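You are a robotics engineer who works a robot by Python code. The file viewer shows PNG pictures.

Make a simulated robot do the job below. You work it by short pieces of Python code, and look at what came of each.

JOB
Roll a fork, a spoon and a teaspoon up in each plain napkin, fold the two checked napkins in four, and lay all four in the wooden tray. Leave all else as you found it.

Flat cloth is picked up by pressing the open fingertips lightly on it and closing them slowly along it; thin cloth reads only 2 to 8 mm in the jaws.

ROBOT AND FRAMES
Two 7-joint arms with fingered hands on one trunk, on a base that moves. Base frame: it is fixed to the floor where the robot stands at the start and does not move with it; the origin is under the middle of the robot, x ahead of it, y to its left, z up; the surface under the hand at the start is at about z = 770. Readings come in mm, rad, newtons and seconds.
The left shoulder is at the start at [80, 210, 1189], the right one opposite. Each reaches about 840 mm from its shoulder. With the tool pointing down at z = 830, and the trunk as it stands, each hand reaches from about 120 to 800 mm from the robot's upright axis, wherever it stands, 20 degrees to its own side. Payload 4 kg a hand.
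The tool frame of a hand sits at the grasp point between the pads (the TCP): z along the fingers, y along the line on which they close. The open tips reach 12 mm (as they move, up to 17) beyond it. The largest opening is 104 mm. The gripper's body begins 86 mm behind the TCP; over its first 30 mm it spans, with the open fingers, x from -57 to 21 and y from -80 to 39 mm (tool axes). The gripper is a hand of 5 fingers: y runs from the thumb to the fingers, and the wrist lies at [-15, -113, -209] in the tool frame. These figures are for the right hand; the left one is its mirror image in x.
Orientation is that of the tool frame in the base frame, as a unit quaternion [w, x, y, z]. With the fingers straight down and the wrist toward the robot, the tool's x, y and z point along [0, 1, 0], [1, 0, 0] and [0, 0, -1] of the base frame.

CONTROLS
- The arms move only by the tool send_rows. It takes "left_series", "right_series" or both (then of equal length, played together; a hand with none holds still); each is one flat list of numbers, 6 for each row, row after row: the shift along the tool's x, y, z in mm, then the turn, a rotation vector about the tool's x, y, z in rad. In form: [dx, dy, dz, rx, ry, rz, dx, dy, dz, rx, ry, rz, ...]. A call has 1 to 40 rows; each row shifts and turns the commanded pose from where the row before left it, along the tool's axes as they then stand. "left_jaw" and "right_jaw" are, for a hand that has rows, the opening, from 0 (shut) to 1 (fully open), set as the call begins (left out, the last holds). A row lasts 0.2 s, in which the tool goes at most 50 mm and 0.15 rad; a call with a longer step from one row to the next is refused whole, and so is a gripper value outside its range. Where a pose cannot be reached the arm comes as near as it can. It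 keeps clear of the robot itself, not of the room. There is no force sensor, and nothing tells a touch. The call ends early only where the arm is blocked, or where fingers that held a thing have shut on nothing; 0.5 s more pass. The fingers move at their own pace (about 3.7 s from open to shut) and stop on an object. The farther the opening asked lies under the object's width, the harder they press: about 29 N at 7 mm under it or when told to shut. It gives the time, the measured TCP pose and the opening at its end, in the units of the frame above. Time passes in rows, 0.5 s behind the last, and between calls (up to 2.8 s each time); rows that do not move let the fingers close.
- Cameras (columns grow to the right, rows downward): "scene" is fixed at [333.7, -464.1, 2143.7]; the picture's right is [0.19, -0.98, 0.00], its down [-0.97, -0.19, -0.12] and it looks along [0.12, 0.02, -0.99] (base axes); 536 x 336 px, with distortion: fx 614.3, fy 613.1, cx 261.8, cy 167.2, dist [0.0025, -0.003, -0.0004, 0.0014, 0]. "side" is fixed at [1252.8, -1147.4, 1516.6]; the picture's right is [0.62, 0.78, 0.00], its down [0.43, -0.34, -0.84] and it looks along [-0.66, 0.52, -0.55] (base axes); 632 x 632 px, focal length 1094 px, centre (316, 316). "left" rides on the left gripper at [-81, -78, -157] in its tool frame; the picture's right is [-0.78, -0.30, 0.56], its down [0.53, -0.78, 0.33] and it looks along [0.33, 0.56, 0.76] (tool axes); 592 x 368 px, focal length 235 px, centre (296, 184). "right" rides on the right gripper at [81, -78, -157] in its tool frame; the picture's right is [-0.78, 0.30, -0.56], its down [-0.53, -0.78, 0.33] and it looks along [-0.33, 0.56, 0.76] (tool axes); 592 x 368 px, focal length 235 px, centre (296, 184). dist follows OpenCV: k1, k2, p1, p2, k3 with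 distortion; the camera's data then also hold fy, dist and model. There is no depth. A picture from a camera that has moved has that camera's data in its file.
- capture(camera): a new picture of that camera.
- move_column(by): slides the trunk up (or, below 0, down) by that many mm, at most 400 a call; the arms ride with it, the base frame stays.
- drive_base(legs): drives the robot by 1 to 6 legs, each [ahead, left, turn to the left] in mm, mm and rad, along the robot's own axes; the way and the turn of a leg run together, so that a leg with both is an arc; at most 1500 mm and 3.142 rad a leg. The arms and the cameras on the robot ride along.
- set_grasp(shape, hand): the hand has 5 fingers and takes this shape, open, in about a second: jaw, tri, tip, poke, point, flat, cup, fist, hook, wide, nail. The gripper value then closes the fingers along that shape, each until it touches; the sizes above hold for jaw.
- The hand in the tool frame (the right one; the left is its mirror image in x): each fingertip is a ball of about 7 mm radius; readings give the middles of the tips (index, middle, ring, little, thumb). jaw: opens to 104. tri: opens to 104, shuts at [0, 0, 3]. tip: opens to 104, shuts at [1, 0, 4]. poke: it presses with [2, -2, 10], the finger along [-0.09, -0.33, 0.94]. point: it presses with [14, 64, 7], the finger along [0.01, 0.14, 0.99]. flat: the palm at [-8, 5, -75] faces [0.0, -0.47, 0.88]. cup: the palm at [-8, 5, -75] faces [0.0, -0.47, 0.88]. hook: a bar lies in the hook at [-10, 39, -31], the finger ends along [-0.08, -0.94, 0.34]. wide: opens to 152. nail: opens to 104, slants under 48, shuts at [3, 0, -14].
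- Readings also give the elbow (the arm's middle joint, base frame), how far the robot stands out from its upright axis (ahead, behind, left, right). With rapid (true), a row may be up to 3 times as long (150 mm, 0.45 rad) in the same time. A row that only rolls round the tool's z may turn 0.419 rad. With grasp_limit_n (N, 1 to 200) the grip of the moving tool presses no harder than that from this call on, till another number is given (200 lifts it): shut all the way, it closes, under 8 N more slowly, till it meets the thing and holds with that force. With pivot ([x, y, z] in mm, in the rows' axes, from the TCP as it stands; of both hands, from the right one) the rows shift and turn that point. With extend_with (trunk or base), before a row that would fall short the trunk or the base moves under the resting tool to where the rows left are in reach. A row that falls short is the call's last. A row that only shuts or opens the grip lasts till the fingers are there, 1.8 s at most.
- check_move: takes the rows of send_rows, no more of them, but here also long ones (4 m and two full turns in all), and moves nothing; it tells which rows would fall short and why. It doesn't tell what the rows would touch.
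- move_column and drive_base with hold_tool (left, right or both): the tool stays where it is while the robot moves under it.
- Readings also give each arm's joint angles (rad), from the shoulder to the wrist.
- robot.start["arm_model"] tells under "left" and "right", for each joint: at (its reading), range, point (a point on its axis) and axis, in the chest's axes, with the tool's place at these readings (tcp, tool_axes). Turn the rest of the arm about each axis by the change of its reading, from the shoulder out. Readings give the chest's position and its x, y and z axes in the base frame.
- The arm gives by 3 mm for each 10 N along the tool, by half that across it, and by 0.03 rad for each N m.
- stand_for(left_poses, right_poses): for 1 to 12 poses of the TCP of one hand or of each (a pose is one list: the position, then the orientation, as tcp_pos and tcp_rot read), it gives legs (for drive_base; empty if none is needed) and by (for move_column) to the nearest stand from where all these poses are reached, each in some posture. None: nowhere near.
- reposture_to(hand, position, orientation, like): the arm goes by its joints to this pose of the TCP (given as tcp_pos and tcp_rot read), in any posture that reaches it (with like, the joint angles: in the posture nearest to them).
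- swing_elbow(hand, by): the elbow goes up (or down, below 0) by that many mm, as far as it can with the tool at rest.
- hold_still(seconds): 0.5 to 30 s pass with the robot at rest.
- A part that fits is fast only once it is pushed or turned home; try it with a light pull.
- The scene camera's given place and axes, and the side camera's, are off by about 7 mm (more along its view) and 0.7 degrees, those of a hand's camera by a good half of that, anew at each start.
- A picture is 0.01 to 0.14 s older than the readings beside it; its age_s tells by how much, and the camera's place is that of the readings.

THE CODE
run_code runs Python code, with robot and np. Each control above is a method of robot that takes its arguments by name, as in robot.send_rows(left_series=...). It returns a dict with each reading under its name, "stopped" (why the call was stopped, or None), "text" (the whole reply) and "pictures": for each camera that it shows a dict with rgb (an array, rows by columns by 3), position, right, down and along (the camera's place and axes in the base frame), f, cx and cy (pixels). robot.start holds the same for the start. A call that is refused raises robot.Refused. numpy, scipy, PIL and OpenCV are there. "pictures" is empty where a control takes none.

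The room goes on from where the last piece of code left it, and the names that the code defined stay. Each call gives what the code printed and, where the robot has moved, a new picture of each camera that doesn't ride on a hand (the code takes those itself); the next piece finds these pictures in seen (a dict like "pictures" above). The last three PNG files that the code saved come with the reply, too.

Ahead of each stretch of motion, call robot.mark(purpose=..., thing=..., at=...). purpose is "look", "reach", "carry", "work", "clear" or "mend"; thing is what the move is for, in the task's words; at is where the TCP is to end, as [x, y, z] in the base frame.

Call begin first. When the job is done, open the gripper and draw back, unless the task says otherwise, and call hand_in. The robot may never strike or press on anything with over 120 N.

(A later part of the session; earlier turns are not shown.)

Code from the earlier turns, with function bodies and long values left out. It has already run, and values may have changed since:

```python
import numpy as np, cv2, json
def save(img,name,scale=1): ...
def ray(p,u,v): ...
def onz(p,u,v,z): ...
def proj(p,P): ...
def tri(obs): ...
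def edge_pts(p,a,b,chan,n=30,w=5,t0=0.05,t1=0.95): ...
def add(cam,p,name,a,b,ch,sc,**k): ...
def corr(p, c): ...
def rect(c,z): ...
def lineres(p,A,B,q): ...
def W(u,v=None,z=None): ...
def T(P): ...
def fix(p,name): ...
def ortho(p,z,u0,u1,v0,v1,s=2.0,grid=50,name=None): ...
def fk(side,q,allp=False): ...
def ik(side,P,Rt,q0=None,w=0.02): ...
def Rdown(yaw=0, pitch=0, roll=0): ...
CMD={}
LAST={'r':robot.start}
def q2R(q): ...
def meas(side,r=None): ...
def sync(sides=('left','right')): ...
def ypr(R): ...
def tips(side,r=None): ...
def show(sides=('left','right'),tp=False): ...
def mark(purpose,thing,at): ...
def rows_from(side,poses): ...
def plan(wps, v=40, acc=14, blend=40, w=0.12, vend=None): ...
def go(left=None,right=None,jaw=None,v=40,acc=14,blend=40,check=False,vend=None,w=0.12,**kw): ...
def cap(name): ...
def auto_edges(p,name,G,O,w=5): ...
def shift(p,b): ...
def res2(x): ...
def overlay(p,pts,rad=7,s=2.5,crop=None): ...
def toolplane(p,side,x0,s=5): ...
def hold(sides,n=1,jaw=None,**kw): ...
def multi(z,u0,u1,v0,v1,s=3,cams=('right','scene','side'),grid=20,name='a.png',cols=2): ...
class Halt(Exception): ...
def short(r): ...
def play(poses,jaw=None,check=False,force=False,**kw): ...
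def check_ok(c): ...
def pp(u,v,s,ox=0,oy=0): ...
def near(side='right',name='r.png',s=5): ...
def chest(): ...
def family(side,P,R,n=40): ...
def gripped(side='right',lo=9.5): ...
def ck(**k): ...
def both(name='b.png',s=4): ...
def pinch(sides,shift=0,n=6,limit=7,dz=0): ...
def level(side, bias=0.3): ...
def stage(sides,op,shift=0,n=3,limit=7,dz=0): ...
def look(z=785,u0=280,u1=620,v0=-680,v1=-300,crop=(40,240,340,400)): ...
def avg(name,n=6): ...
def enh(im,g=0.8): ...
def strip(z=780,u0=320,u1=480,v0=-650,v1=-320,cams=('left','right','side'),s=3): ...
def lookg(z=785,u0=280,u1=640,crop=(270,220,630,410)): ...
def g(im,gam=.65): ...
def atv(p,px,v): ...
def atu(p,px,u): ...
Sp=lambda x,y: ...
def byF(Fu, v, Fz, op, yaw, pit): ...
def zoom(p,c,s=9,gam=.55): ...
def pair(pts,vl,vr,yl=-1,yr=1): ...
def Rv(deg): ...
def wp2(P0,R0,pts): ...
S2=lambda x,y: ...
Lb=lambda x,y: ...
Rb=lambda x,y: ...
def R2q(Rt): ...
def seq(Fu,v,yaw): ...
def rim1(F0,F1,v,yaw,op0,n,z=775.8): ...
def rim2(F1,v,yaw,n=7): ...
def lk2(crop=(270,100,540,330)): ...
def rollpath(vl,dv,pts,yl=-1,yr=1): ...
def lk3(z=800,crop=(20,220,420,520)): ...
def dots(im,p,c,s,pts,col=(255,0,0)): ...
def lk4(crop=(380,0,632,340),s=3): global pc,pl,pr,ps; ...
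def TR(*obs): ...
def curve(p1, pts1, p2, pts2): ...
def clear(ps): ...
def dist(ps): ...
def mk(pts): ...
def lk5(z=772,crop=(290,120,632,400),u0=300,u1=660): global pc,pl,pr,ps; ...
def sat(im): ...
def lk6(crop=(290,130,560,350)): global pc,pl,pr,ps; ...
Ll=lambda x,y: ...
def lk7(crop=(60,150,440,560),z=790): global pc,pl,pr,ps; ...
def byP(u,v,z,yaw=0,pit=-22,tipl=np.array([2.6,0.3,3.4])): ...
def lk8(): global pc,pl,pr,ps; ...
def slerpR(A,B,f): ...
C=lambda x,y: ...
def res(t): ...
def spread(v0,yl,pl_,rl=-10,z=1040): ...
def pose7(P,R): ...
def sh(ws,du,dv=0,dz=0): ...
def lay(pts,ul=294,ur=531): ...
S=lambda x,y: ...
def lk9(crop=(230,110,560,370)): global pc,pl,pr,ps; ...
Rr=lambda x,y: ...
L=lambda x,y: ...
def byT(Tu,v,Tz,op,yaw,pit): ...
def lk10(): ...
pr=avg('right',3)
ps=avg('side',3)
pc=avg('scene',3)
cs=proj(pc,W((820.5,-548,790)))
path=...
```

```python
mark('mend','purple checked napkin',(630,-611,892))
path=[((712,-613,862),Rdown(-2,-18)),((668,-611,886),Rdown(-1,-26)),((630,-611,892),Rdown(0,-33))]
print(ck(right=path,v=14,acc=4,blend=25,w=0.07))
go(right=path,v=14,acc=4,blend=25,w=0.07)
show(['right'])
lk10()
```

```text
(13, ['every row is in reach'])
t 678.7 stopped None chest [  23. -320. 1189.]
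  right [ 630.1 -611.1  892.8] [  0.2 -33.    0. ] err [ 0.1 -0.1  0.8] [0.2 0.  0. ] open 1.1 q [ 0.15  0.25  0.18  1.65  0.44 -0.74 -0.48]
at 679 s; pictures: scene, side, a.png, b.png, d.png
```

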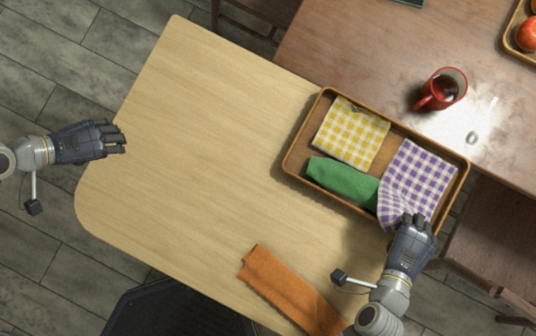

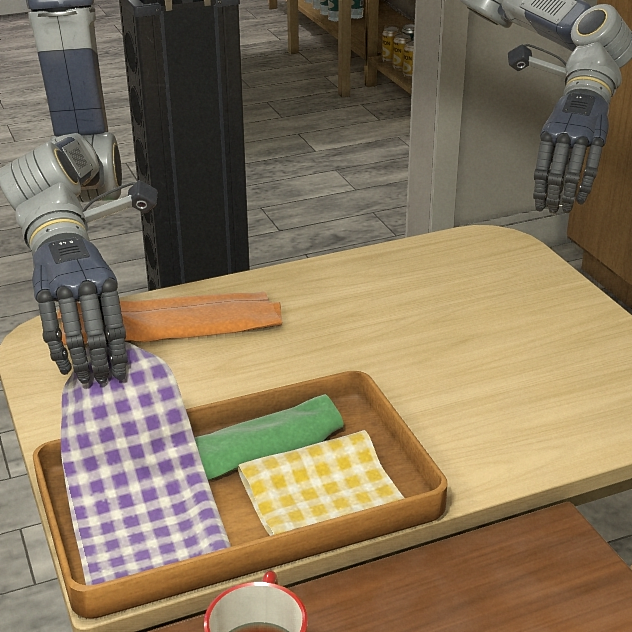

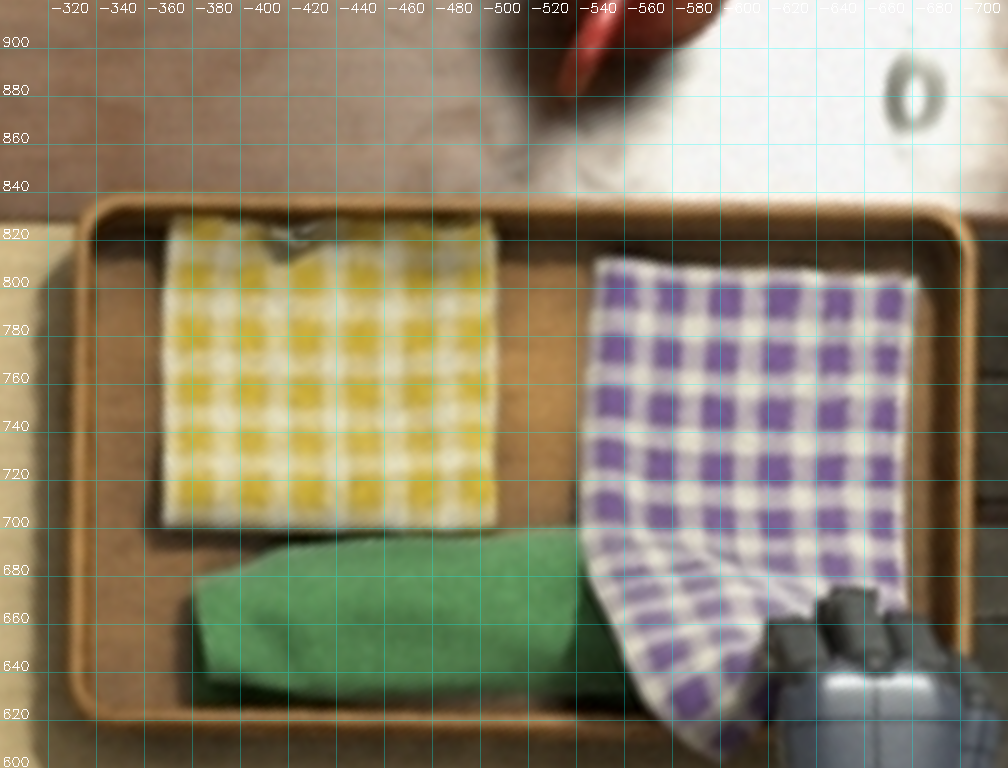

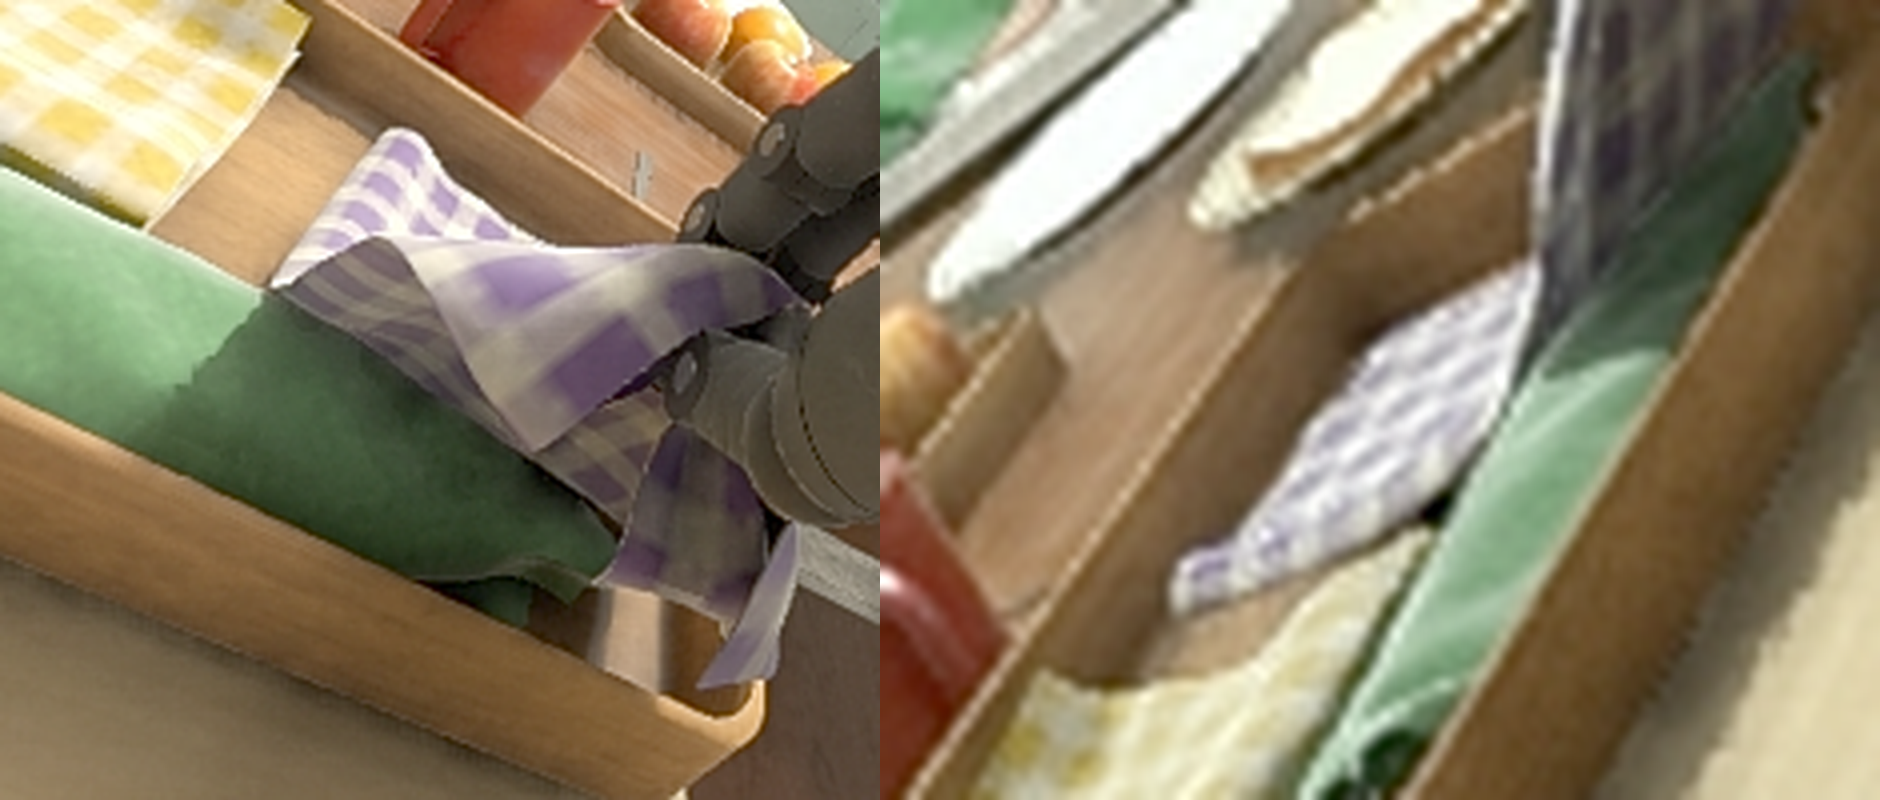

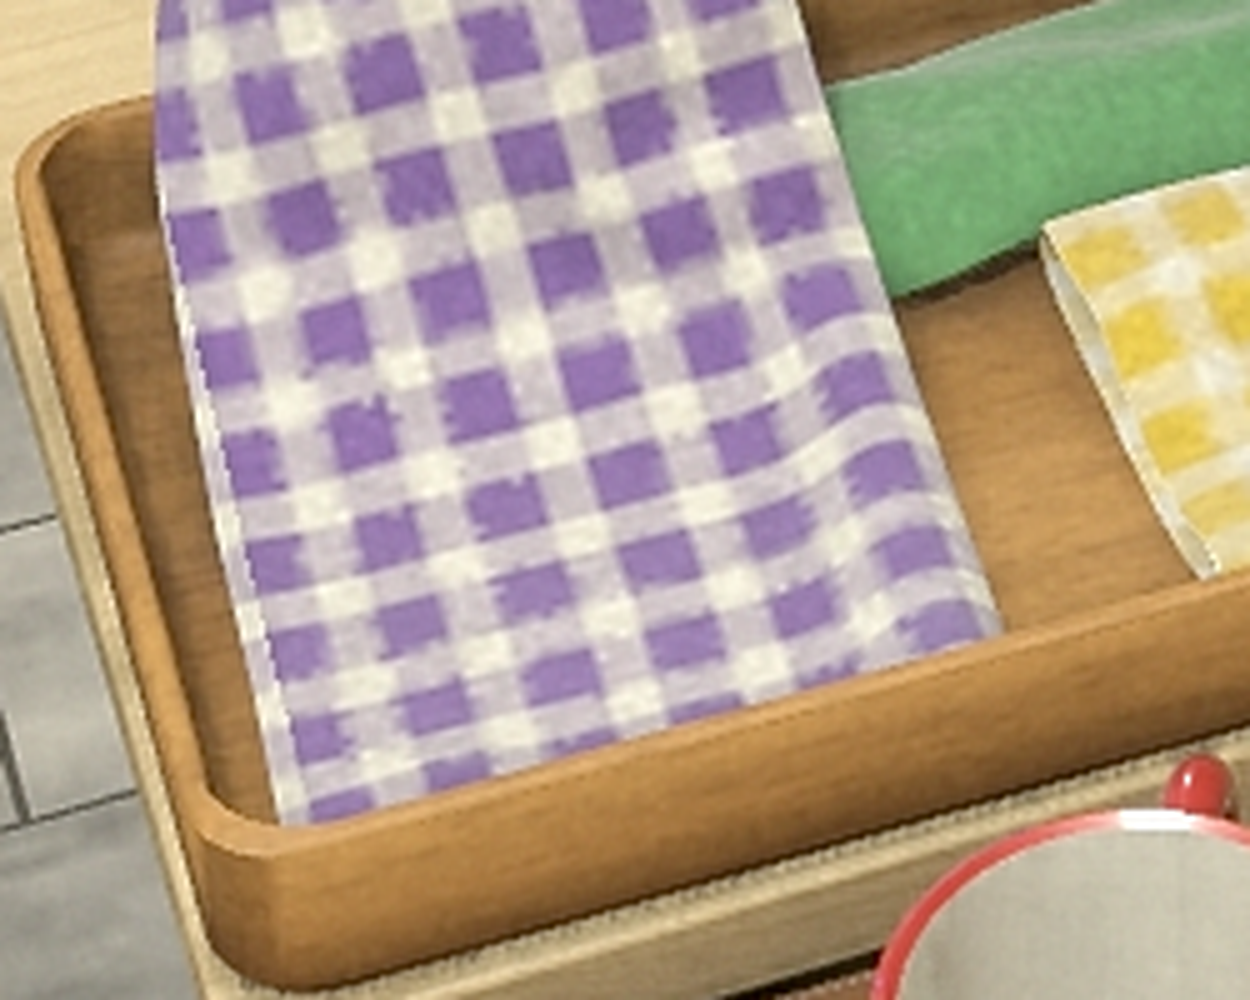

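```python
mark('work','purple checked napkin',(774,-616,812))
path=[((668,-612,882),Rdown(-1,-27)),((702,-613,864),Rdown(-2,-21)),((740,-615,836),Rdown(-3,-15)),((774,-616,812),Rdown(-3,-12))]
print(ck(right=path,v=13,acc=4,blend=18,w=0.06))
go(right=path,v=13,acc=4,blend=18,w=0.06)
show(['right'],True)
lk10()
```

```text
(16, ['every row is in reach'])
t 682.3 stopped None chest [  24. -320. 1189.]
  right [ 774.2 -616.2  812.7] [ -3.1 -12.2  -0.2] err [ 0.2 -0.2  0.7] [-0.1 -0.2 -0.2] open 1.1 q [ 0.12  0.9   0.19  0.64  0.06 -0.68 -0.28]
    tool tips [[5.6, 6.8, 4.1], [-10.7, 5.3, 3.3], [-27.3, -0.3, 0.1], [-43.3, 2.1, -11.7], [1.1, -5.8, 2.4]]
    tips [[782.0, -611.1, 810.1], [779.5, -627.2, 810.6], [772.4, -643.5, 812.6], [771.4, -659.4, 824.7], [769.1, -614.9, 809.1]]
at 682 s; pictures: scene, side, a.png, b.png, d.png
```

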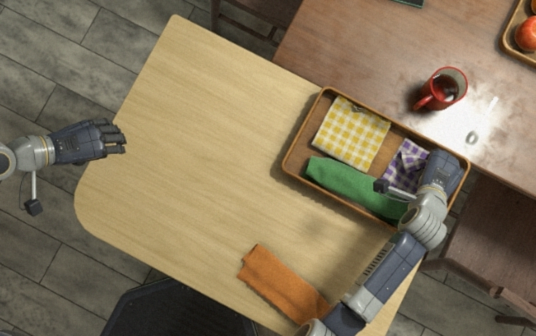

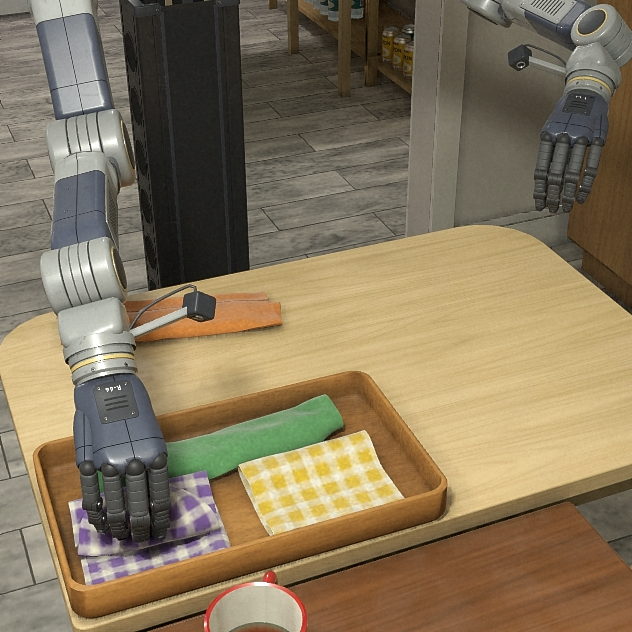

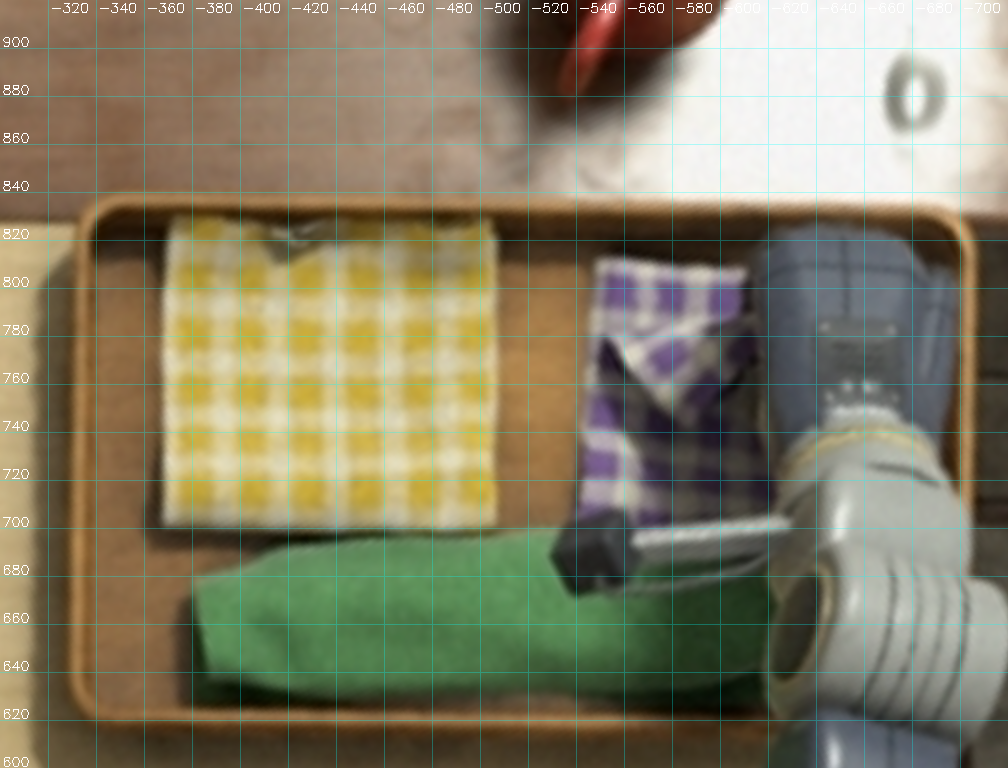

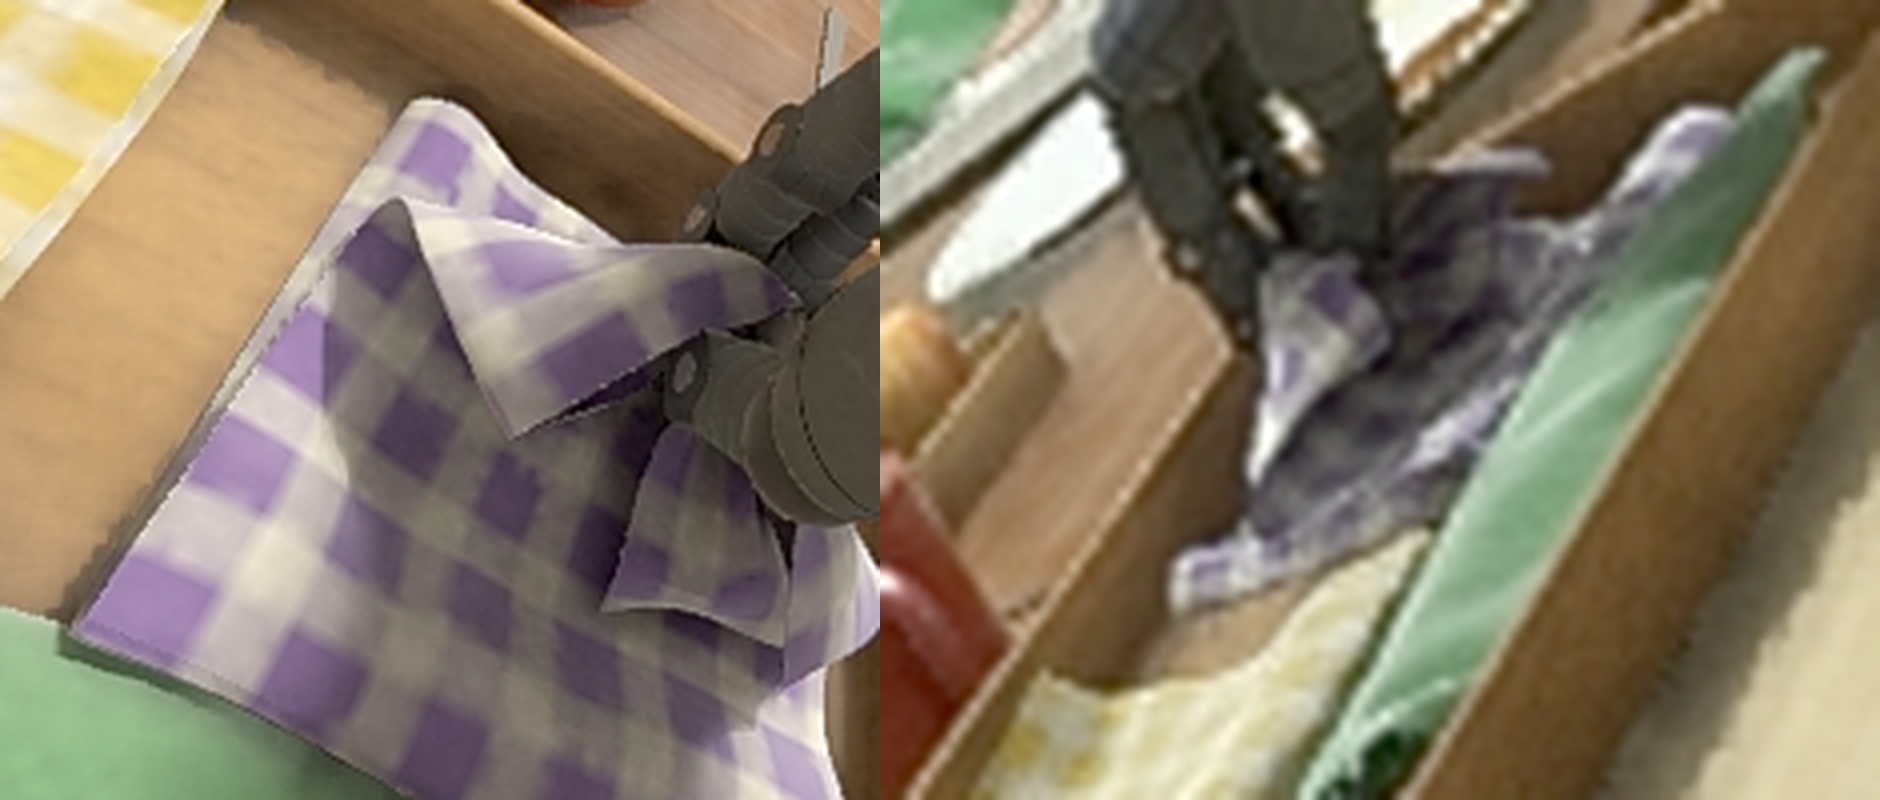

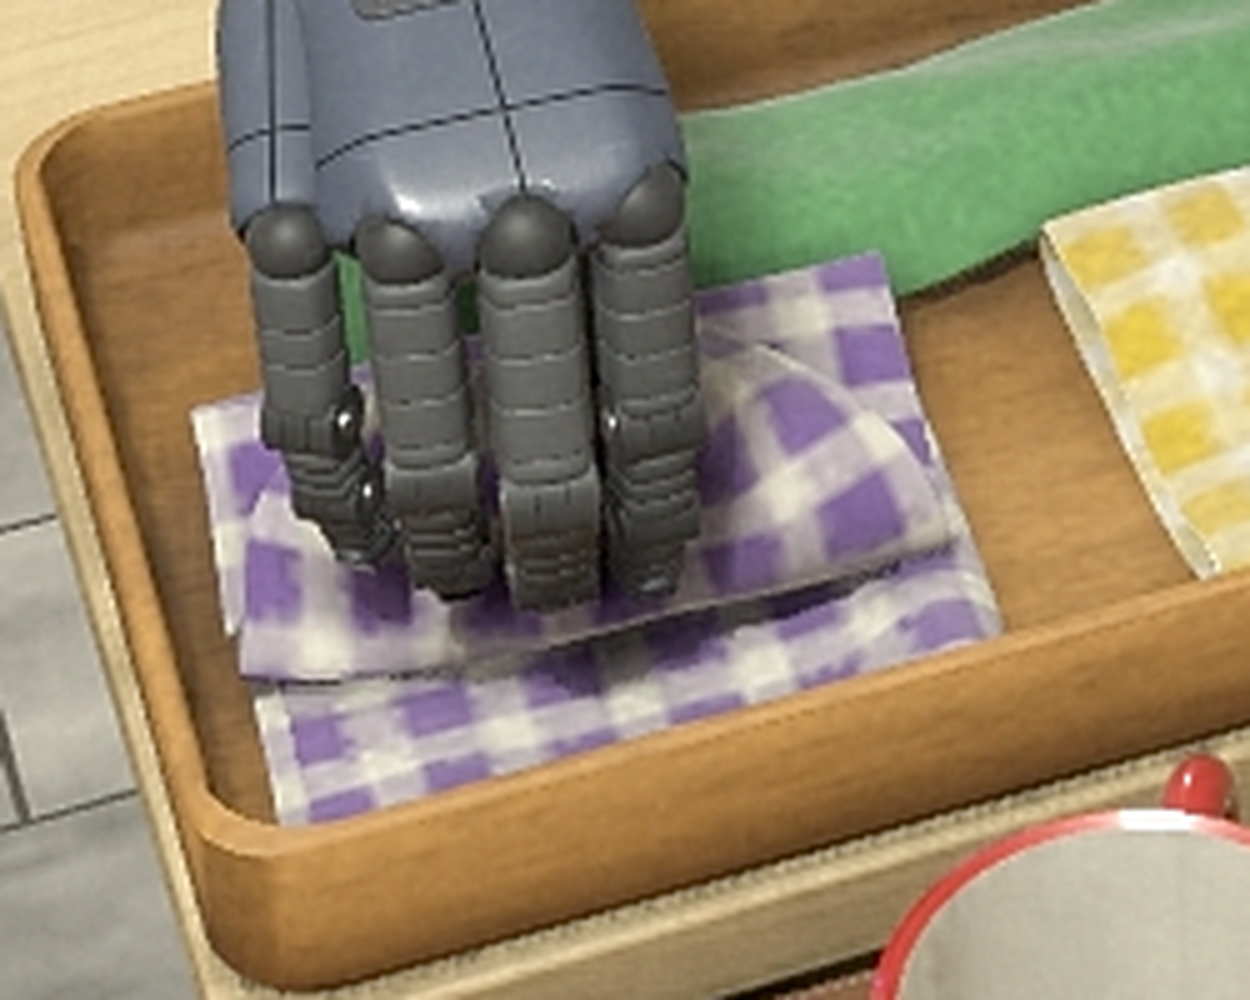

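```python
def byTh(u,v,z,yaw,pit,op):
    R=Rdown(yaw,pit);return (np.array([u,v,z],float)-R@np.array([0.2,-(op/2+7.8),2.8]),R)
mark('clear','purple checked napkin',byTh(772,-615,808,-3,-20,28)[0])
P0,R0=CMD['right'];P1,R1=byTh(772,-615,808,-3,-20,28)
rows=[(P0+(P1-P0)*f,slerpR(R0,R1,f)) for f in (0.1,0.3,0.55,0.8,1,1)]
try:
    play({'right':rows},jaw={'right':28})
except Halt as e:
    sync(['right'])
show(['right'],True)
lk10()
```

```text
t 683.5 stopped None chest [  24. -320. 1189.]
  right [ 791.9 -616.6  818.9] [ -2.9 -19.8  -0.1] err [ 0.4 -0.4  0.8] [ 0.1  0.2 -0.1] open 28.3 q [ 0.12  0.88  0.2   0.62  0.15 -0.52 -0.36]
    tool tips [[5.3, 20.9, 4.1], [-11.3, 21.9, 5.1], [-27.7, 21.7, 0.0], [-42.0, 23.3, -12.8], [-0.2, -21.6, 3.0]]
    tips [[813.2, -612.4, 822.1], [813.6, -629.0, 821.6], [810.8, -645.3, 826.3], [807.3, -659.4, 838.9], [772.6, -615.8, 808.7]]
at 684 s; pictures: scene, side, a.png, b.png, d.png
```

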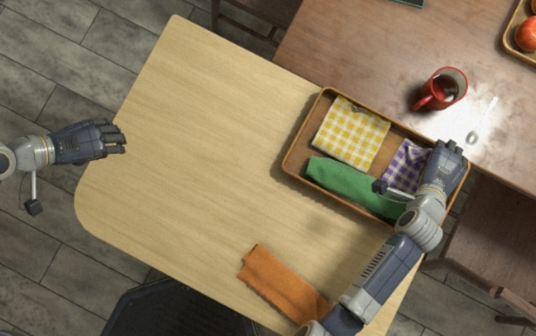

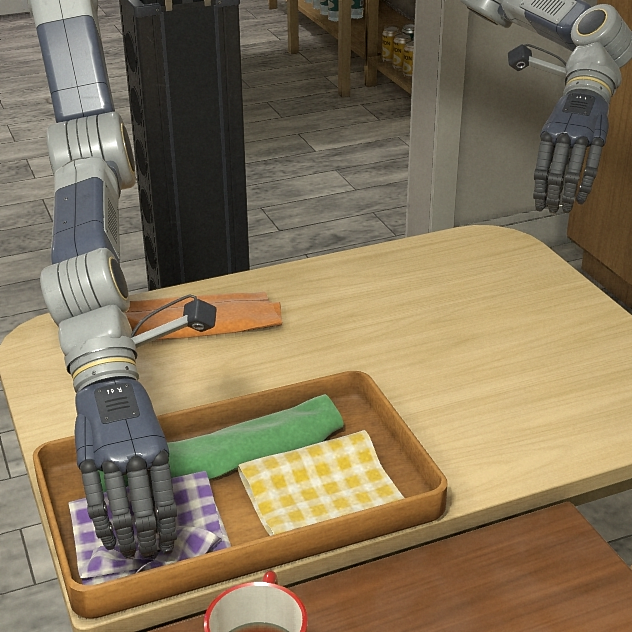

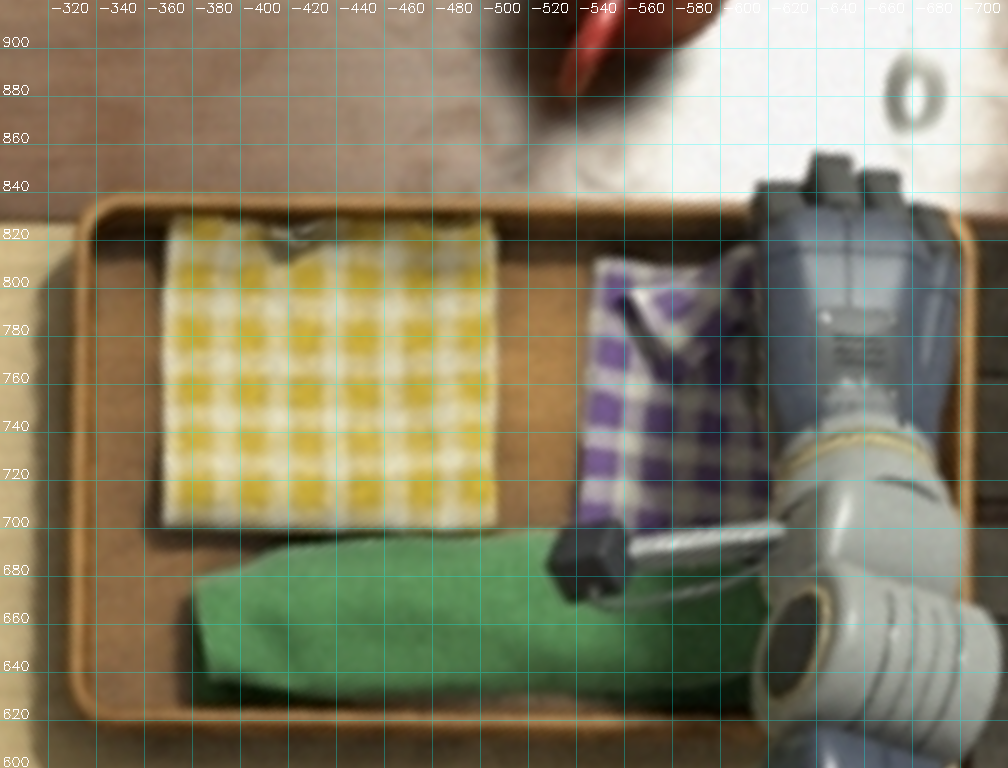

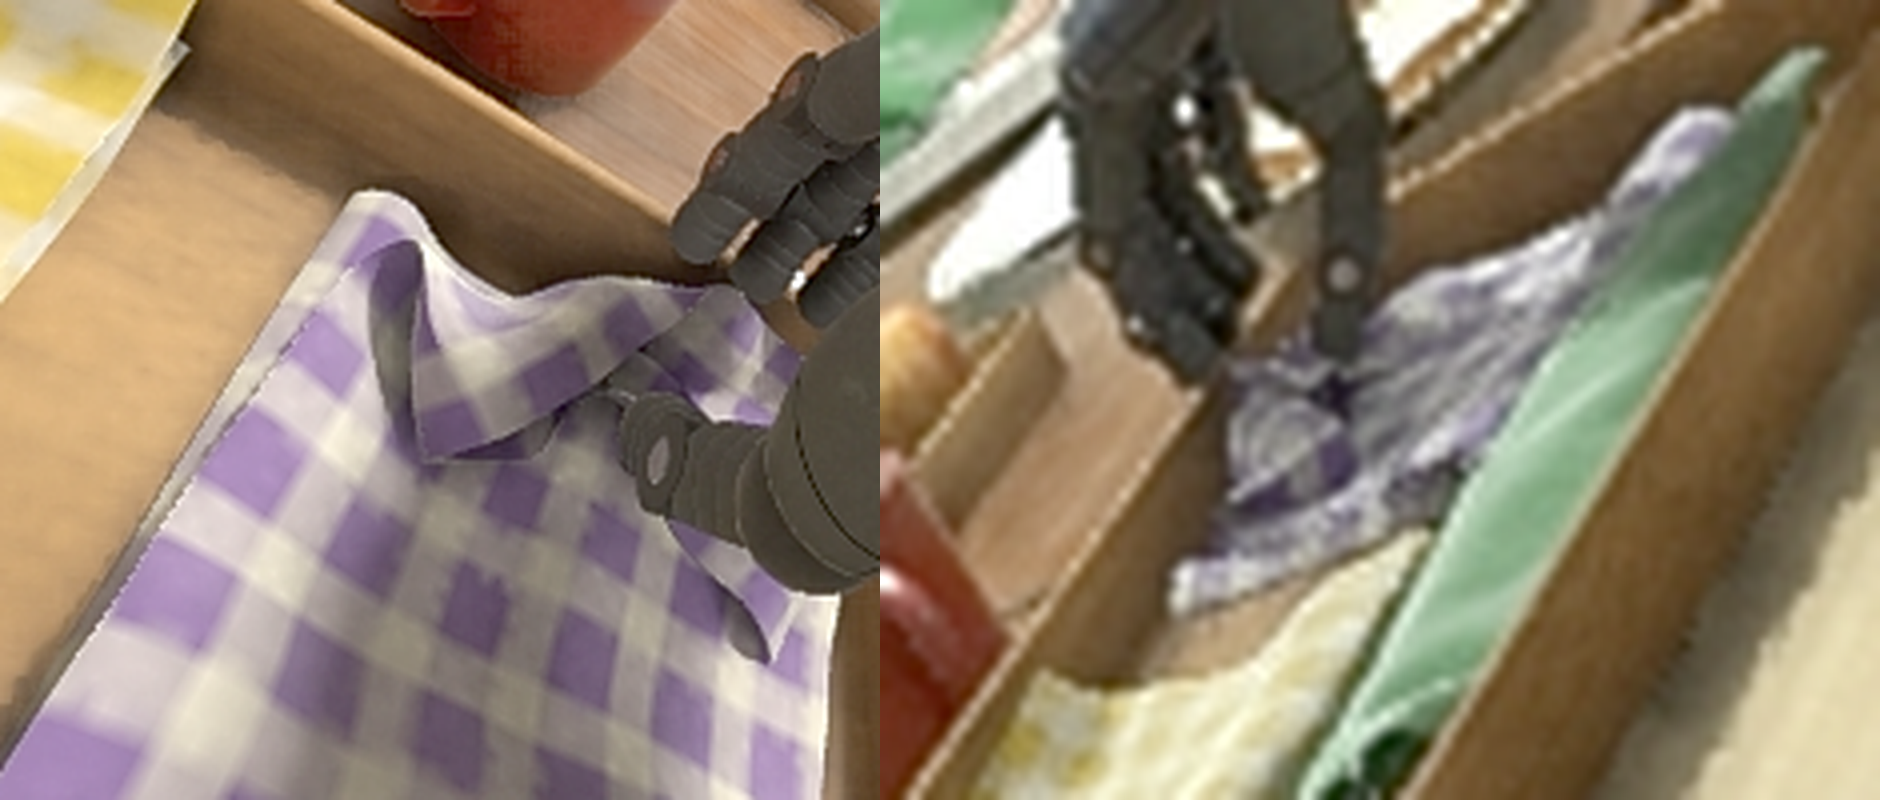

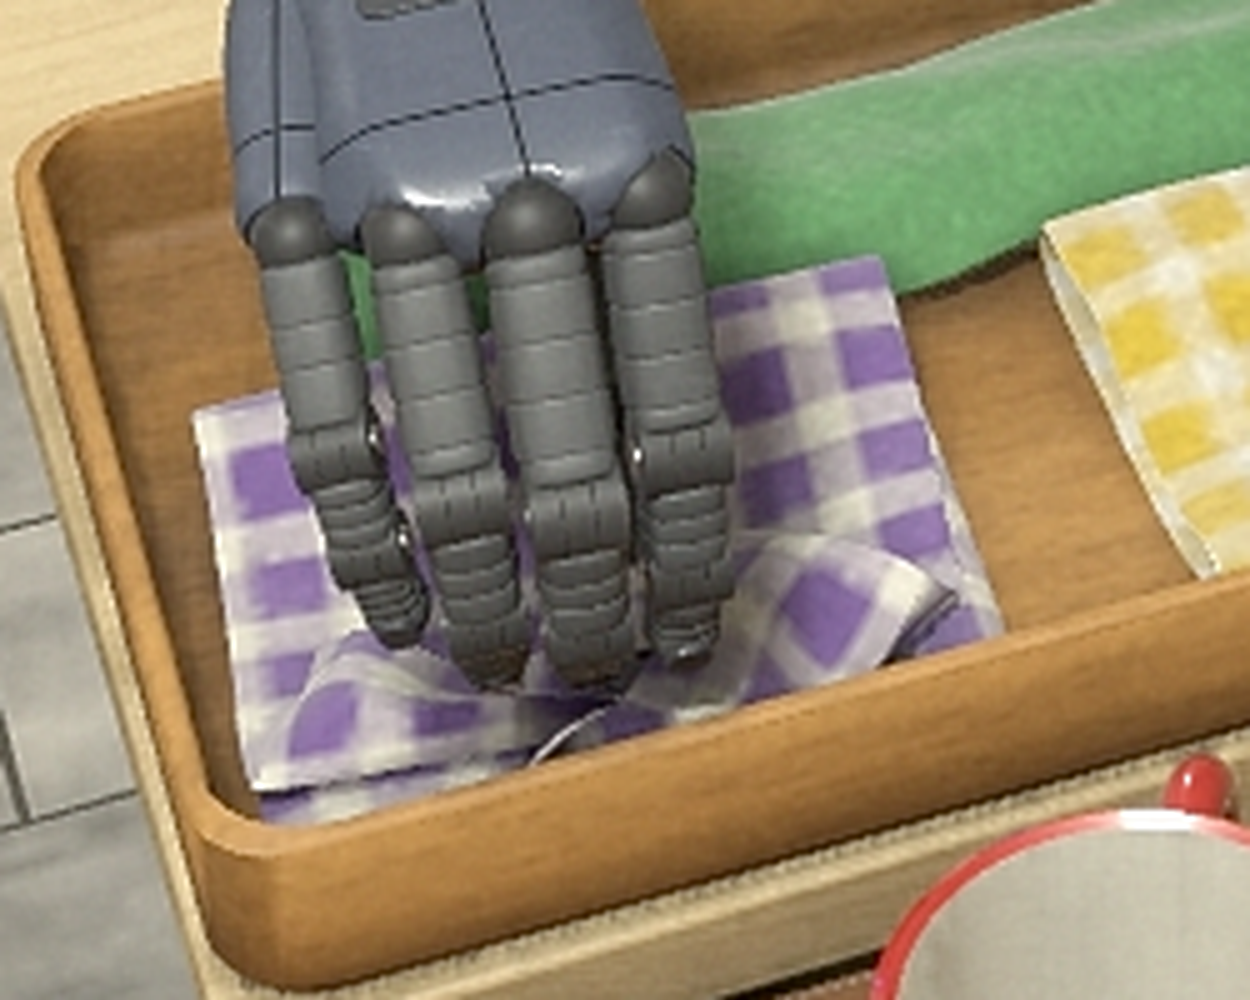

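```python
mark('reach','corners of the purple checked napkin',(765,-612,832))
go(right=[((765,-612,832),Rdown(0,-24))],v=12,acc=5)
r=robot.set_grasp(shape='poke',hand='right');LAST['r']=r;sync(['right'])
show(['right'],True)
lk10()
pr=avg('right',2)
save(zoom(pr,(150,160,350,330),7,.65),'b.png')
```

```text
t 686.6 stopped None chest [  23. -320. 1189.]
  right [ 765.  -611.5  832.7] [ -0.1 -23.9   0.1] err [0. 0. 0.] [0. 0. 0.] open 0.0 q [ 0.13  0.72  0.18  0.88  0.3  -0.59 -0.48]
    tool tips [[2.0, 5.6, 5.2], [-8.7, -3.2, -44.4], [-25.2, -7.4, -50.3], [-39.4, -8.3, -56.5], [10.3, -0.1, -38.4]]
    tips [[772.2, -609.5, 830.2], [744.1, -620.3, 872.0], [737.8, -636.8, 875.6], [734.5, -651.0, 880.9], [749.4, -601.3, 867.8]]
at 687 s; pictures: scene, side, a.png, d.png, b.png
```

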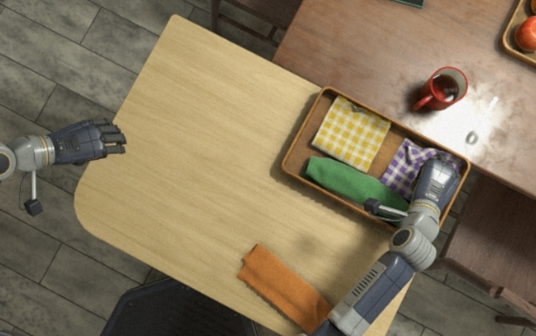

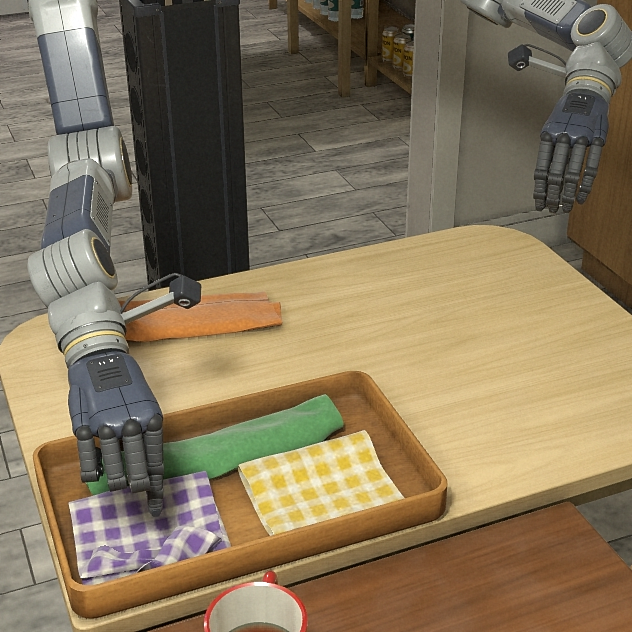

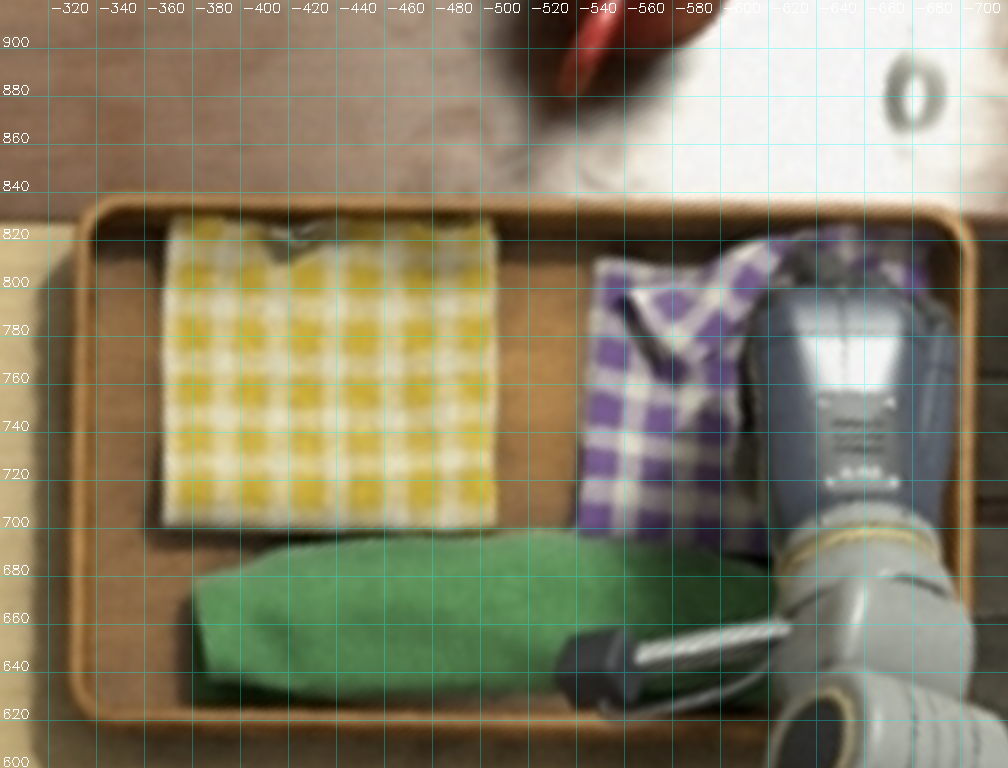

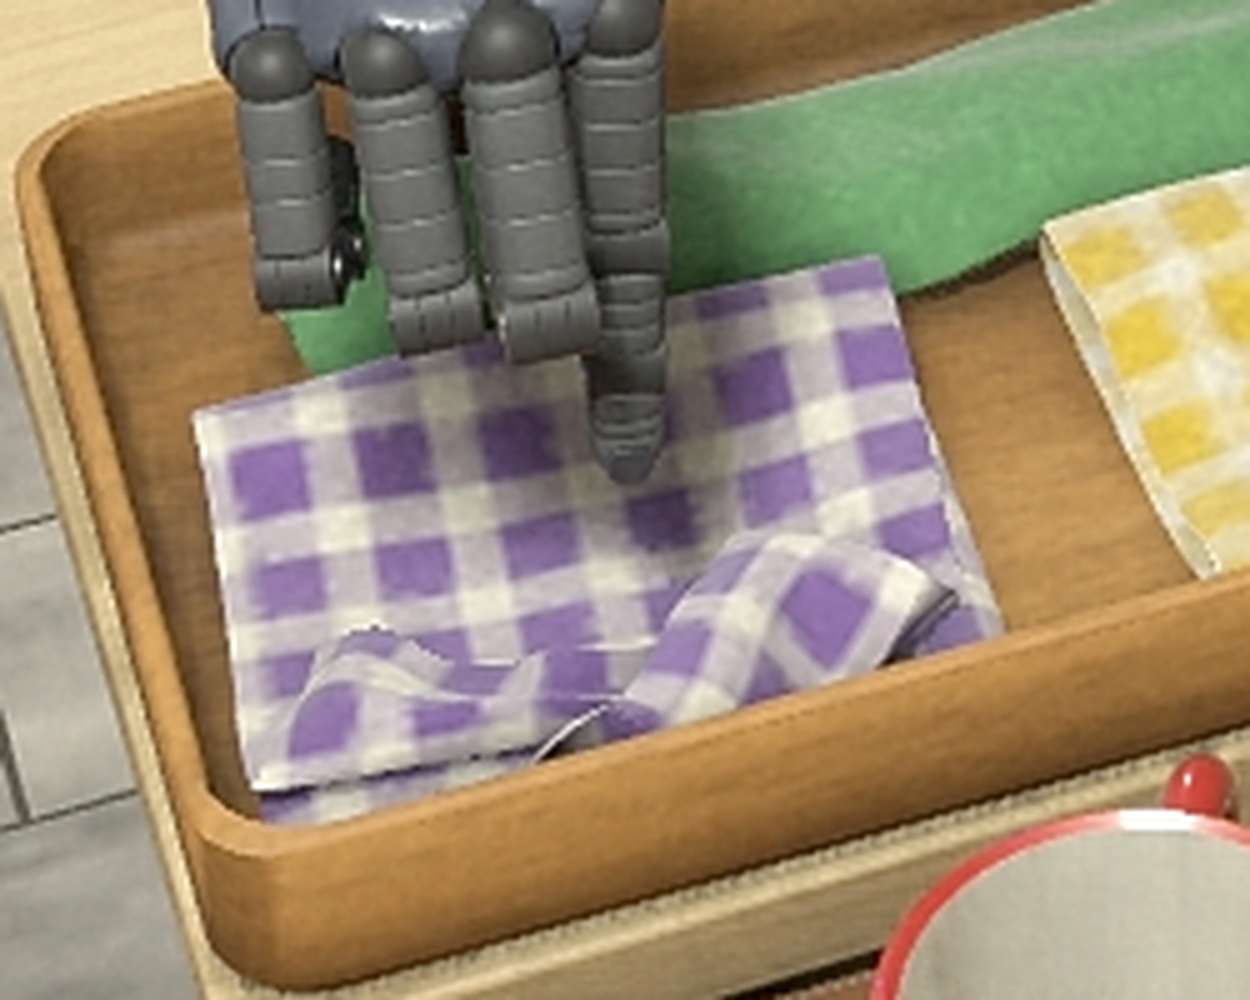

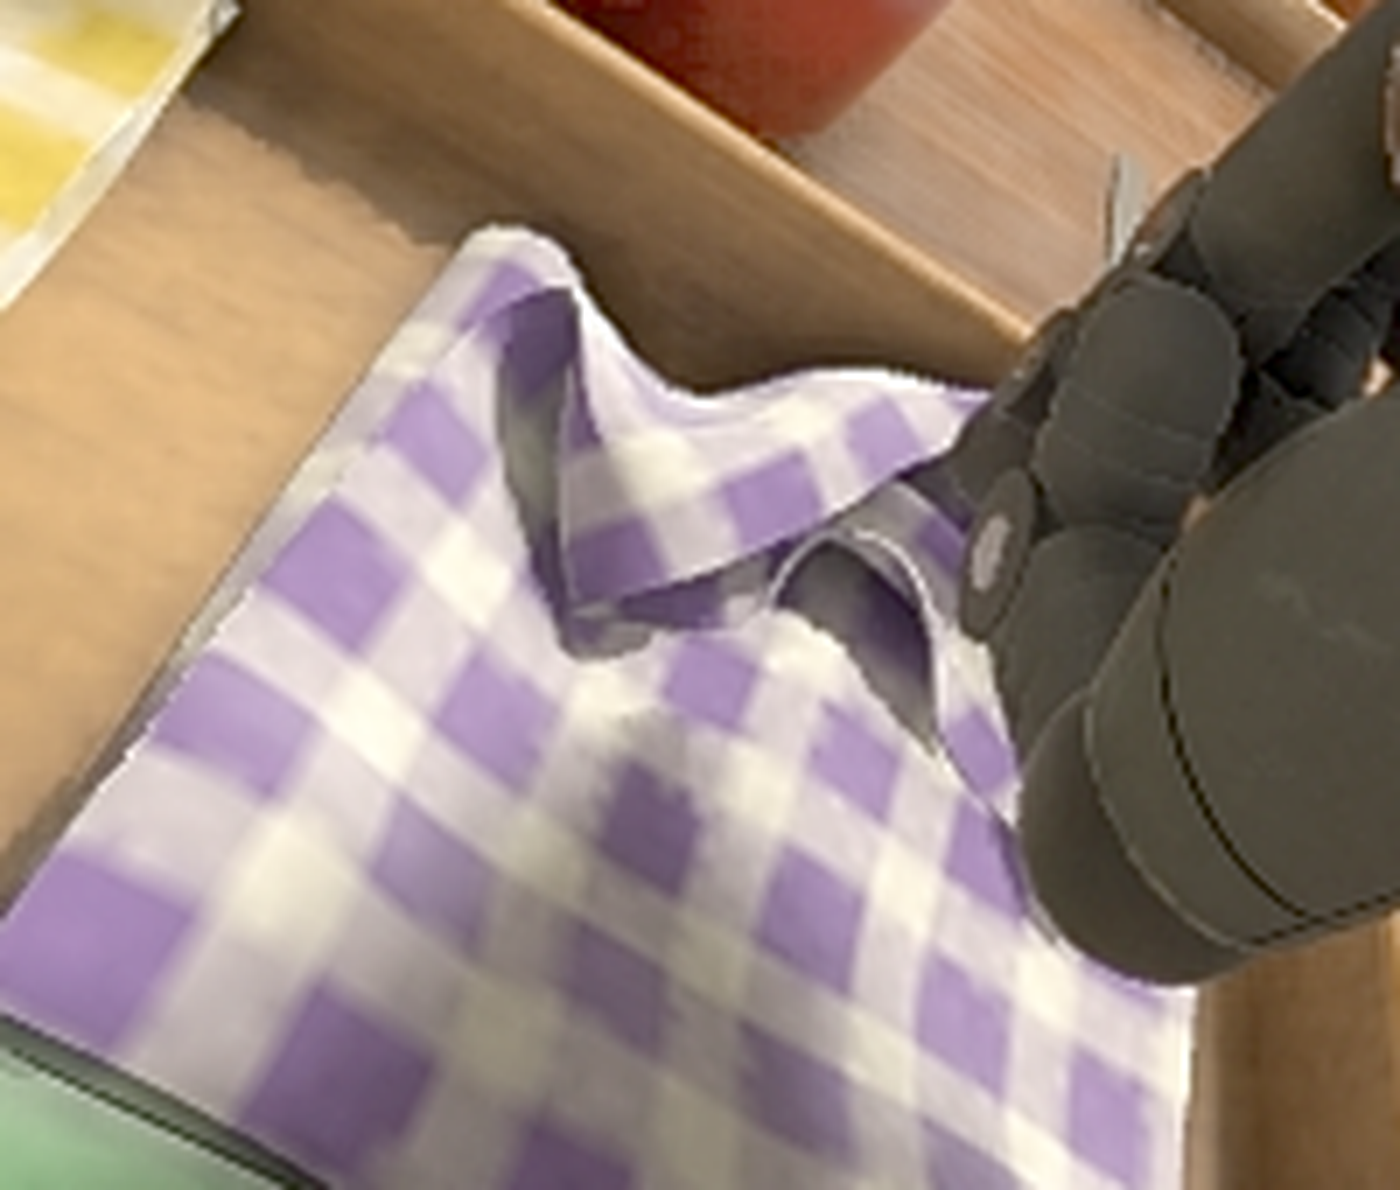

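```python
ps=avg('side',3);pc=avg('scene',3);pl=avg('left',3)
print('arch top',TR((pr,(271.4,236.4)),(ps,(150,550))))
print('left corner',TR((pr,(231.4,247.1)),(ps,(184,526.4))))
print('left curl',TR((pr,(231.5,201.5)),(ps,(221,539))))
for nm,px in (('archL',(770,610)),('archR',(935,745)),('edge',(1030,880)),('edge2',(1060,945)),('cornerL',(575,650))):
    print(nm,[T(onz(pr,150+px[0]/7,160+px[1]/7,z)).round(0).tolist() for z in (784,790)])
for nm,px in (('Rcorner',(104,546)),('Rcurl',(81,577)),('R2',(124,553)),('R3',(138,551))):
    print(nm,[T(onz(ps,*px,z)).round(0).tolist() for z in (786,792,798)])
save(zoom(ps,(65,515,235,595),10,.85),'d.png')
save(zoom(pl,(325,10,400,70),16,.7),'a.png')
```

```text
arch top (array([ 787.3, -616.7,  792. ]), [4.3, 4.3])
left corner (array([ 760.6, -580.6,  785.4]), [0.6, 0.6])
left curl (array([ 799.1, -559.6,  795.1]), [3.2, 3.2])
archL [[777.0, -607.0, 784.0], [771.0, -604.0, 790.0]]
archR [[770.0, -635.0, 784.0], [765.0, -631.0, 790.0]]
edge [[757.0, -653.0, 784.0], [753.0, -648.0, 790.0]]
edge2 [[750.0, -658.0, 784.0], [746.0, -654.0, 790.0]]
cornerL [[757.0, -583.0, 784.0], [752.0, -581.0, 790.0]]
Rcorner [[757.0, -658.0, 786.0], [764.0, -659.0, 792.0], [770.0, -659.0, 798.0]]
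Rcurl [[788.0, -686.0, 786.0], [794.0, -686.0, 792.0], [800.0, -687.0, 798.0]]
R2 [[774.0, -643.0, 786.0], [780.0, -644.0, 792.0], [786.0, -645.0, 798.0]]
R3 [[776.0, -630.0, 786.0], [782.0, -631.0, 792.0], [788.0, -632.0, 798.0]]
at 687 s; pictures: d.png, a.png
```

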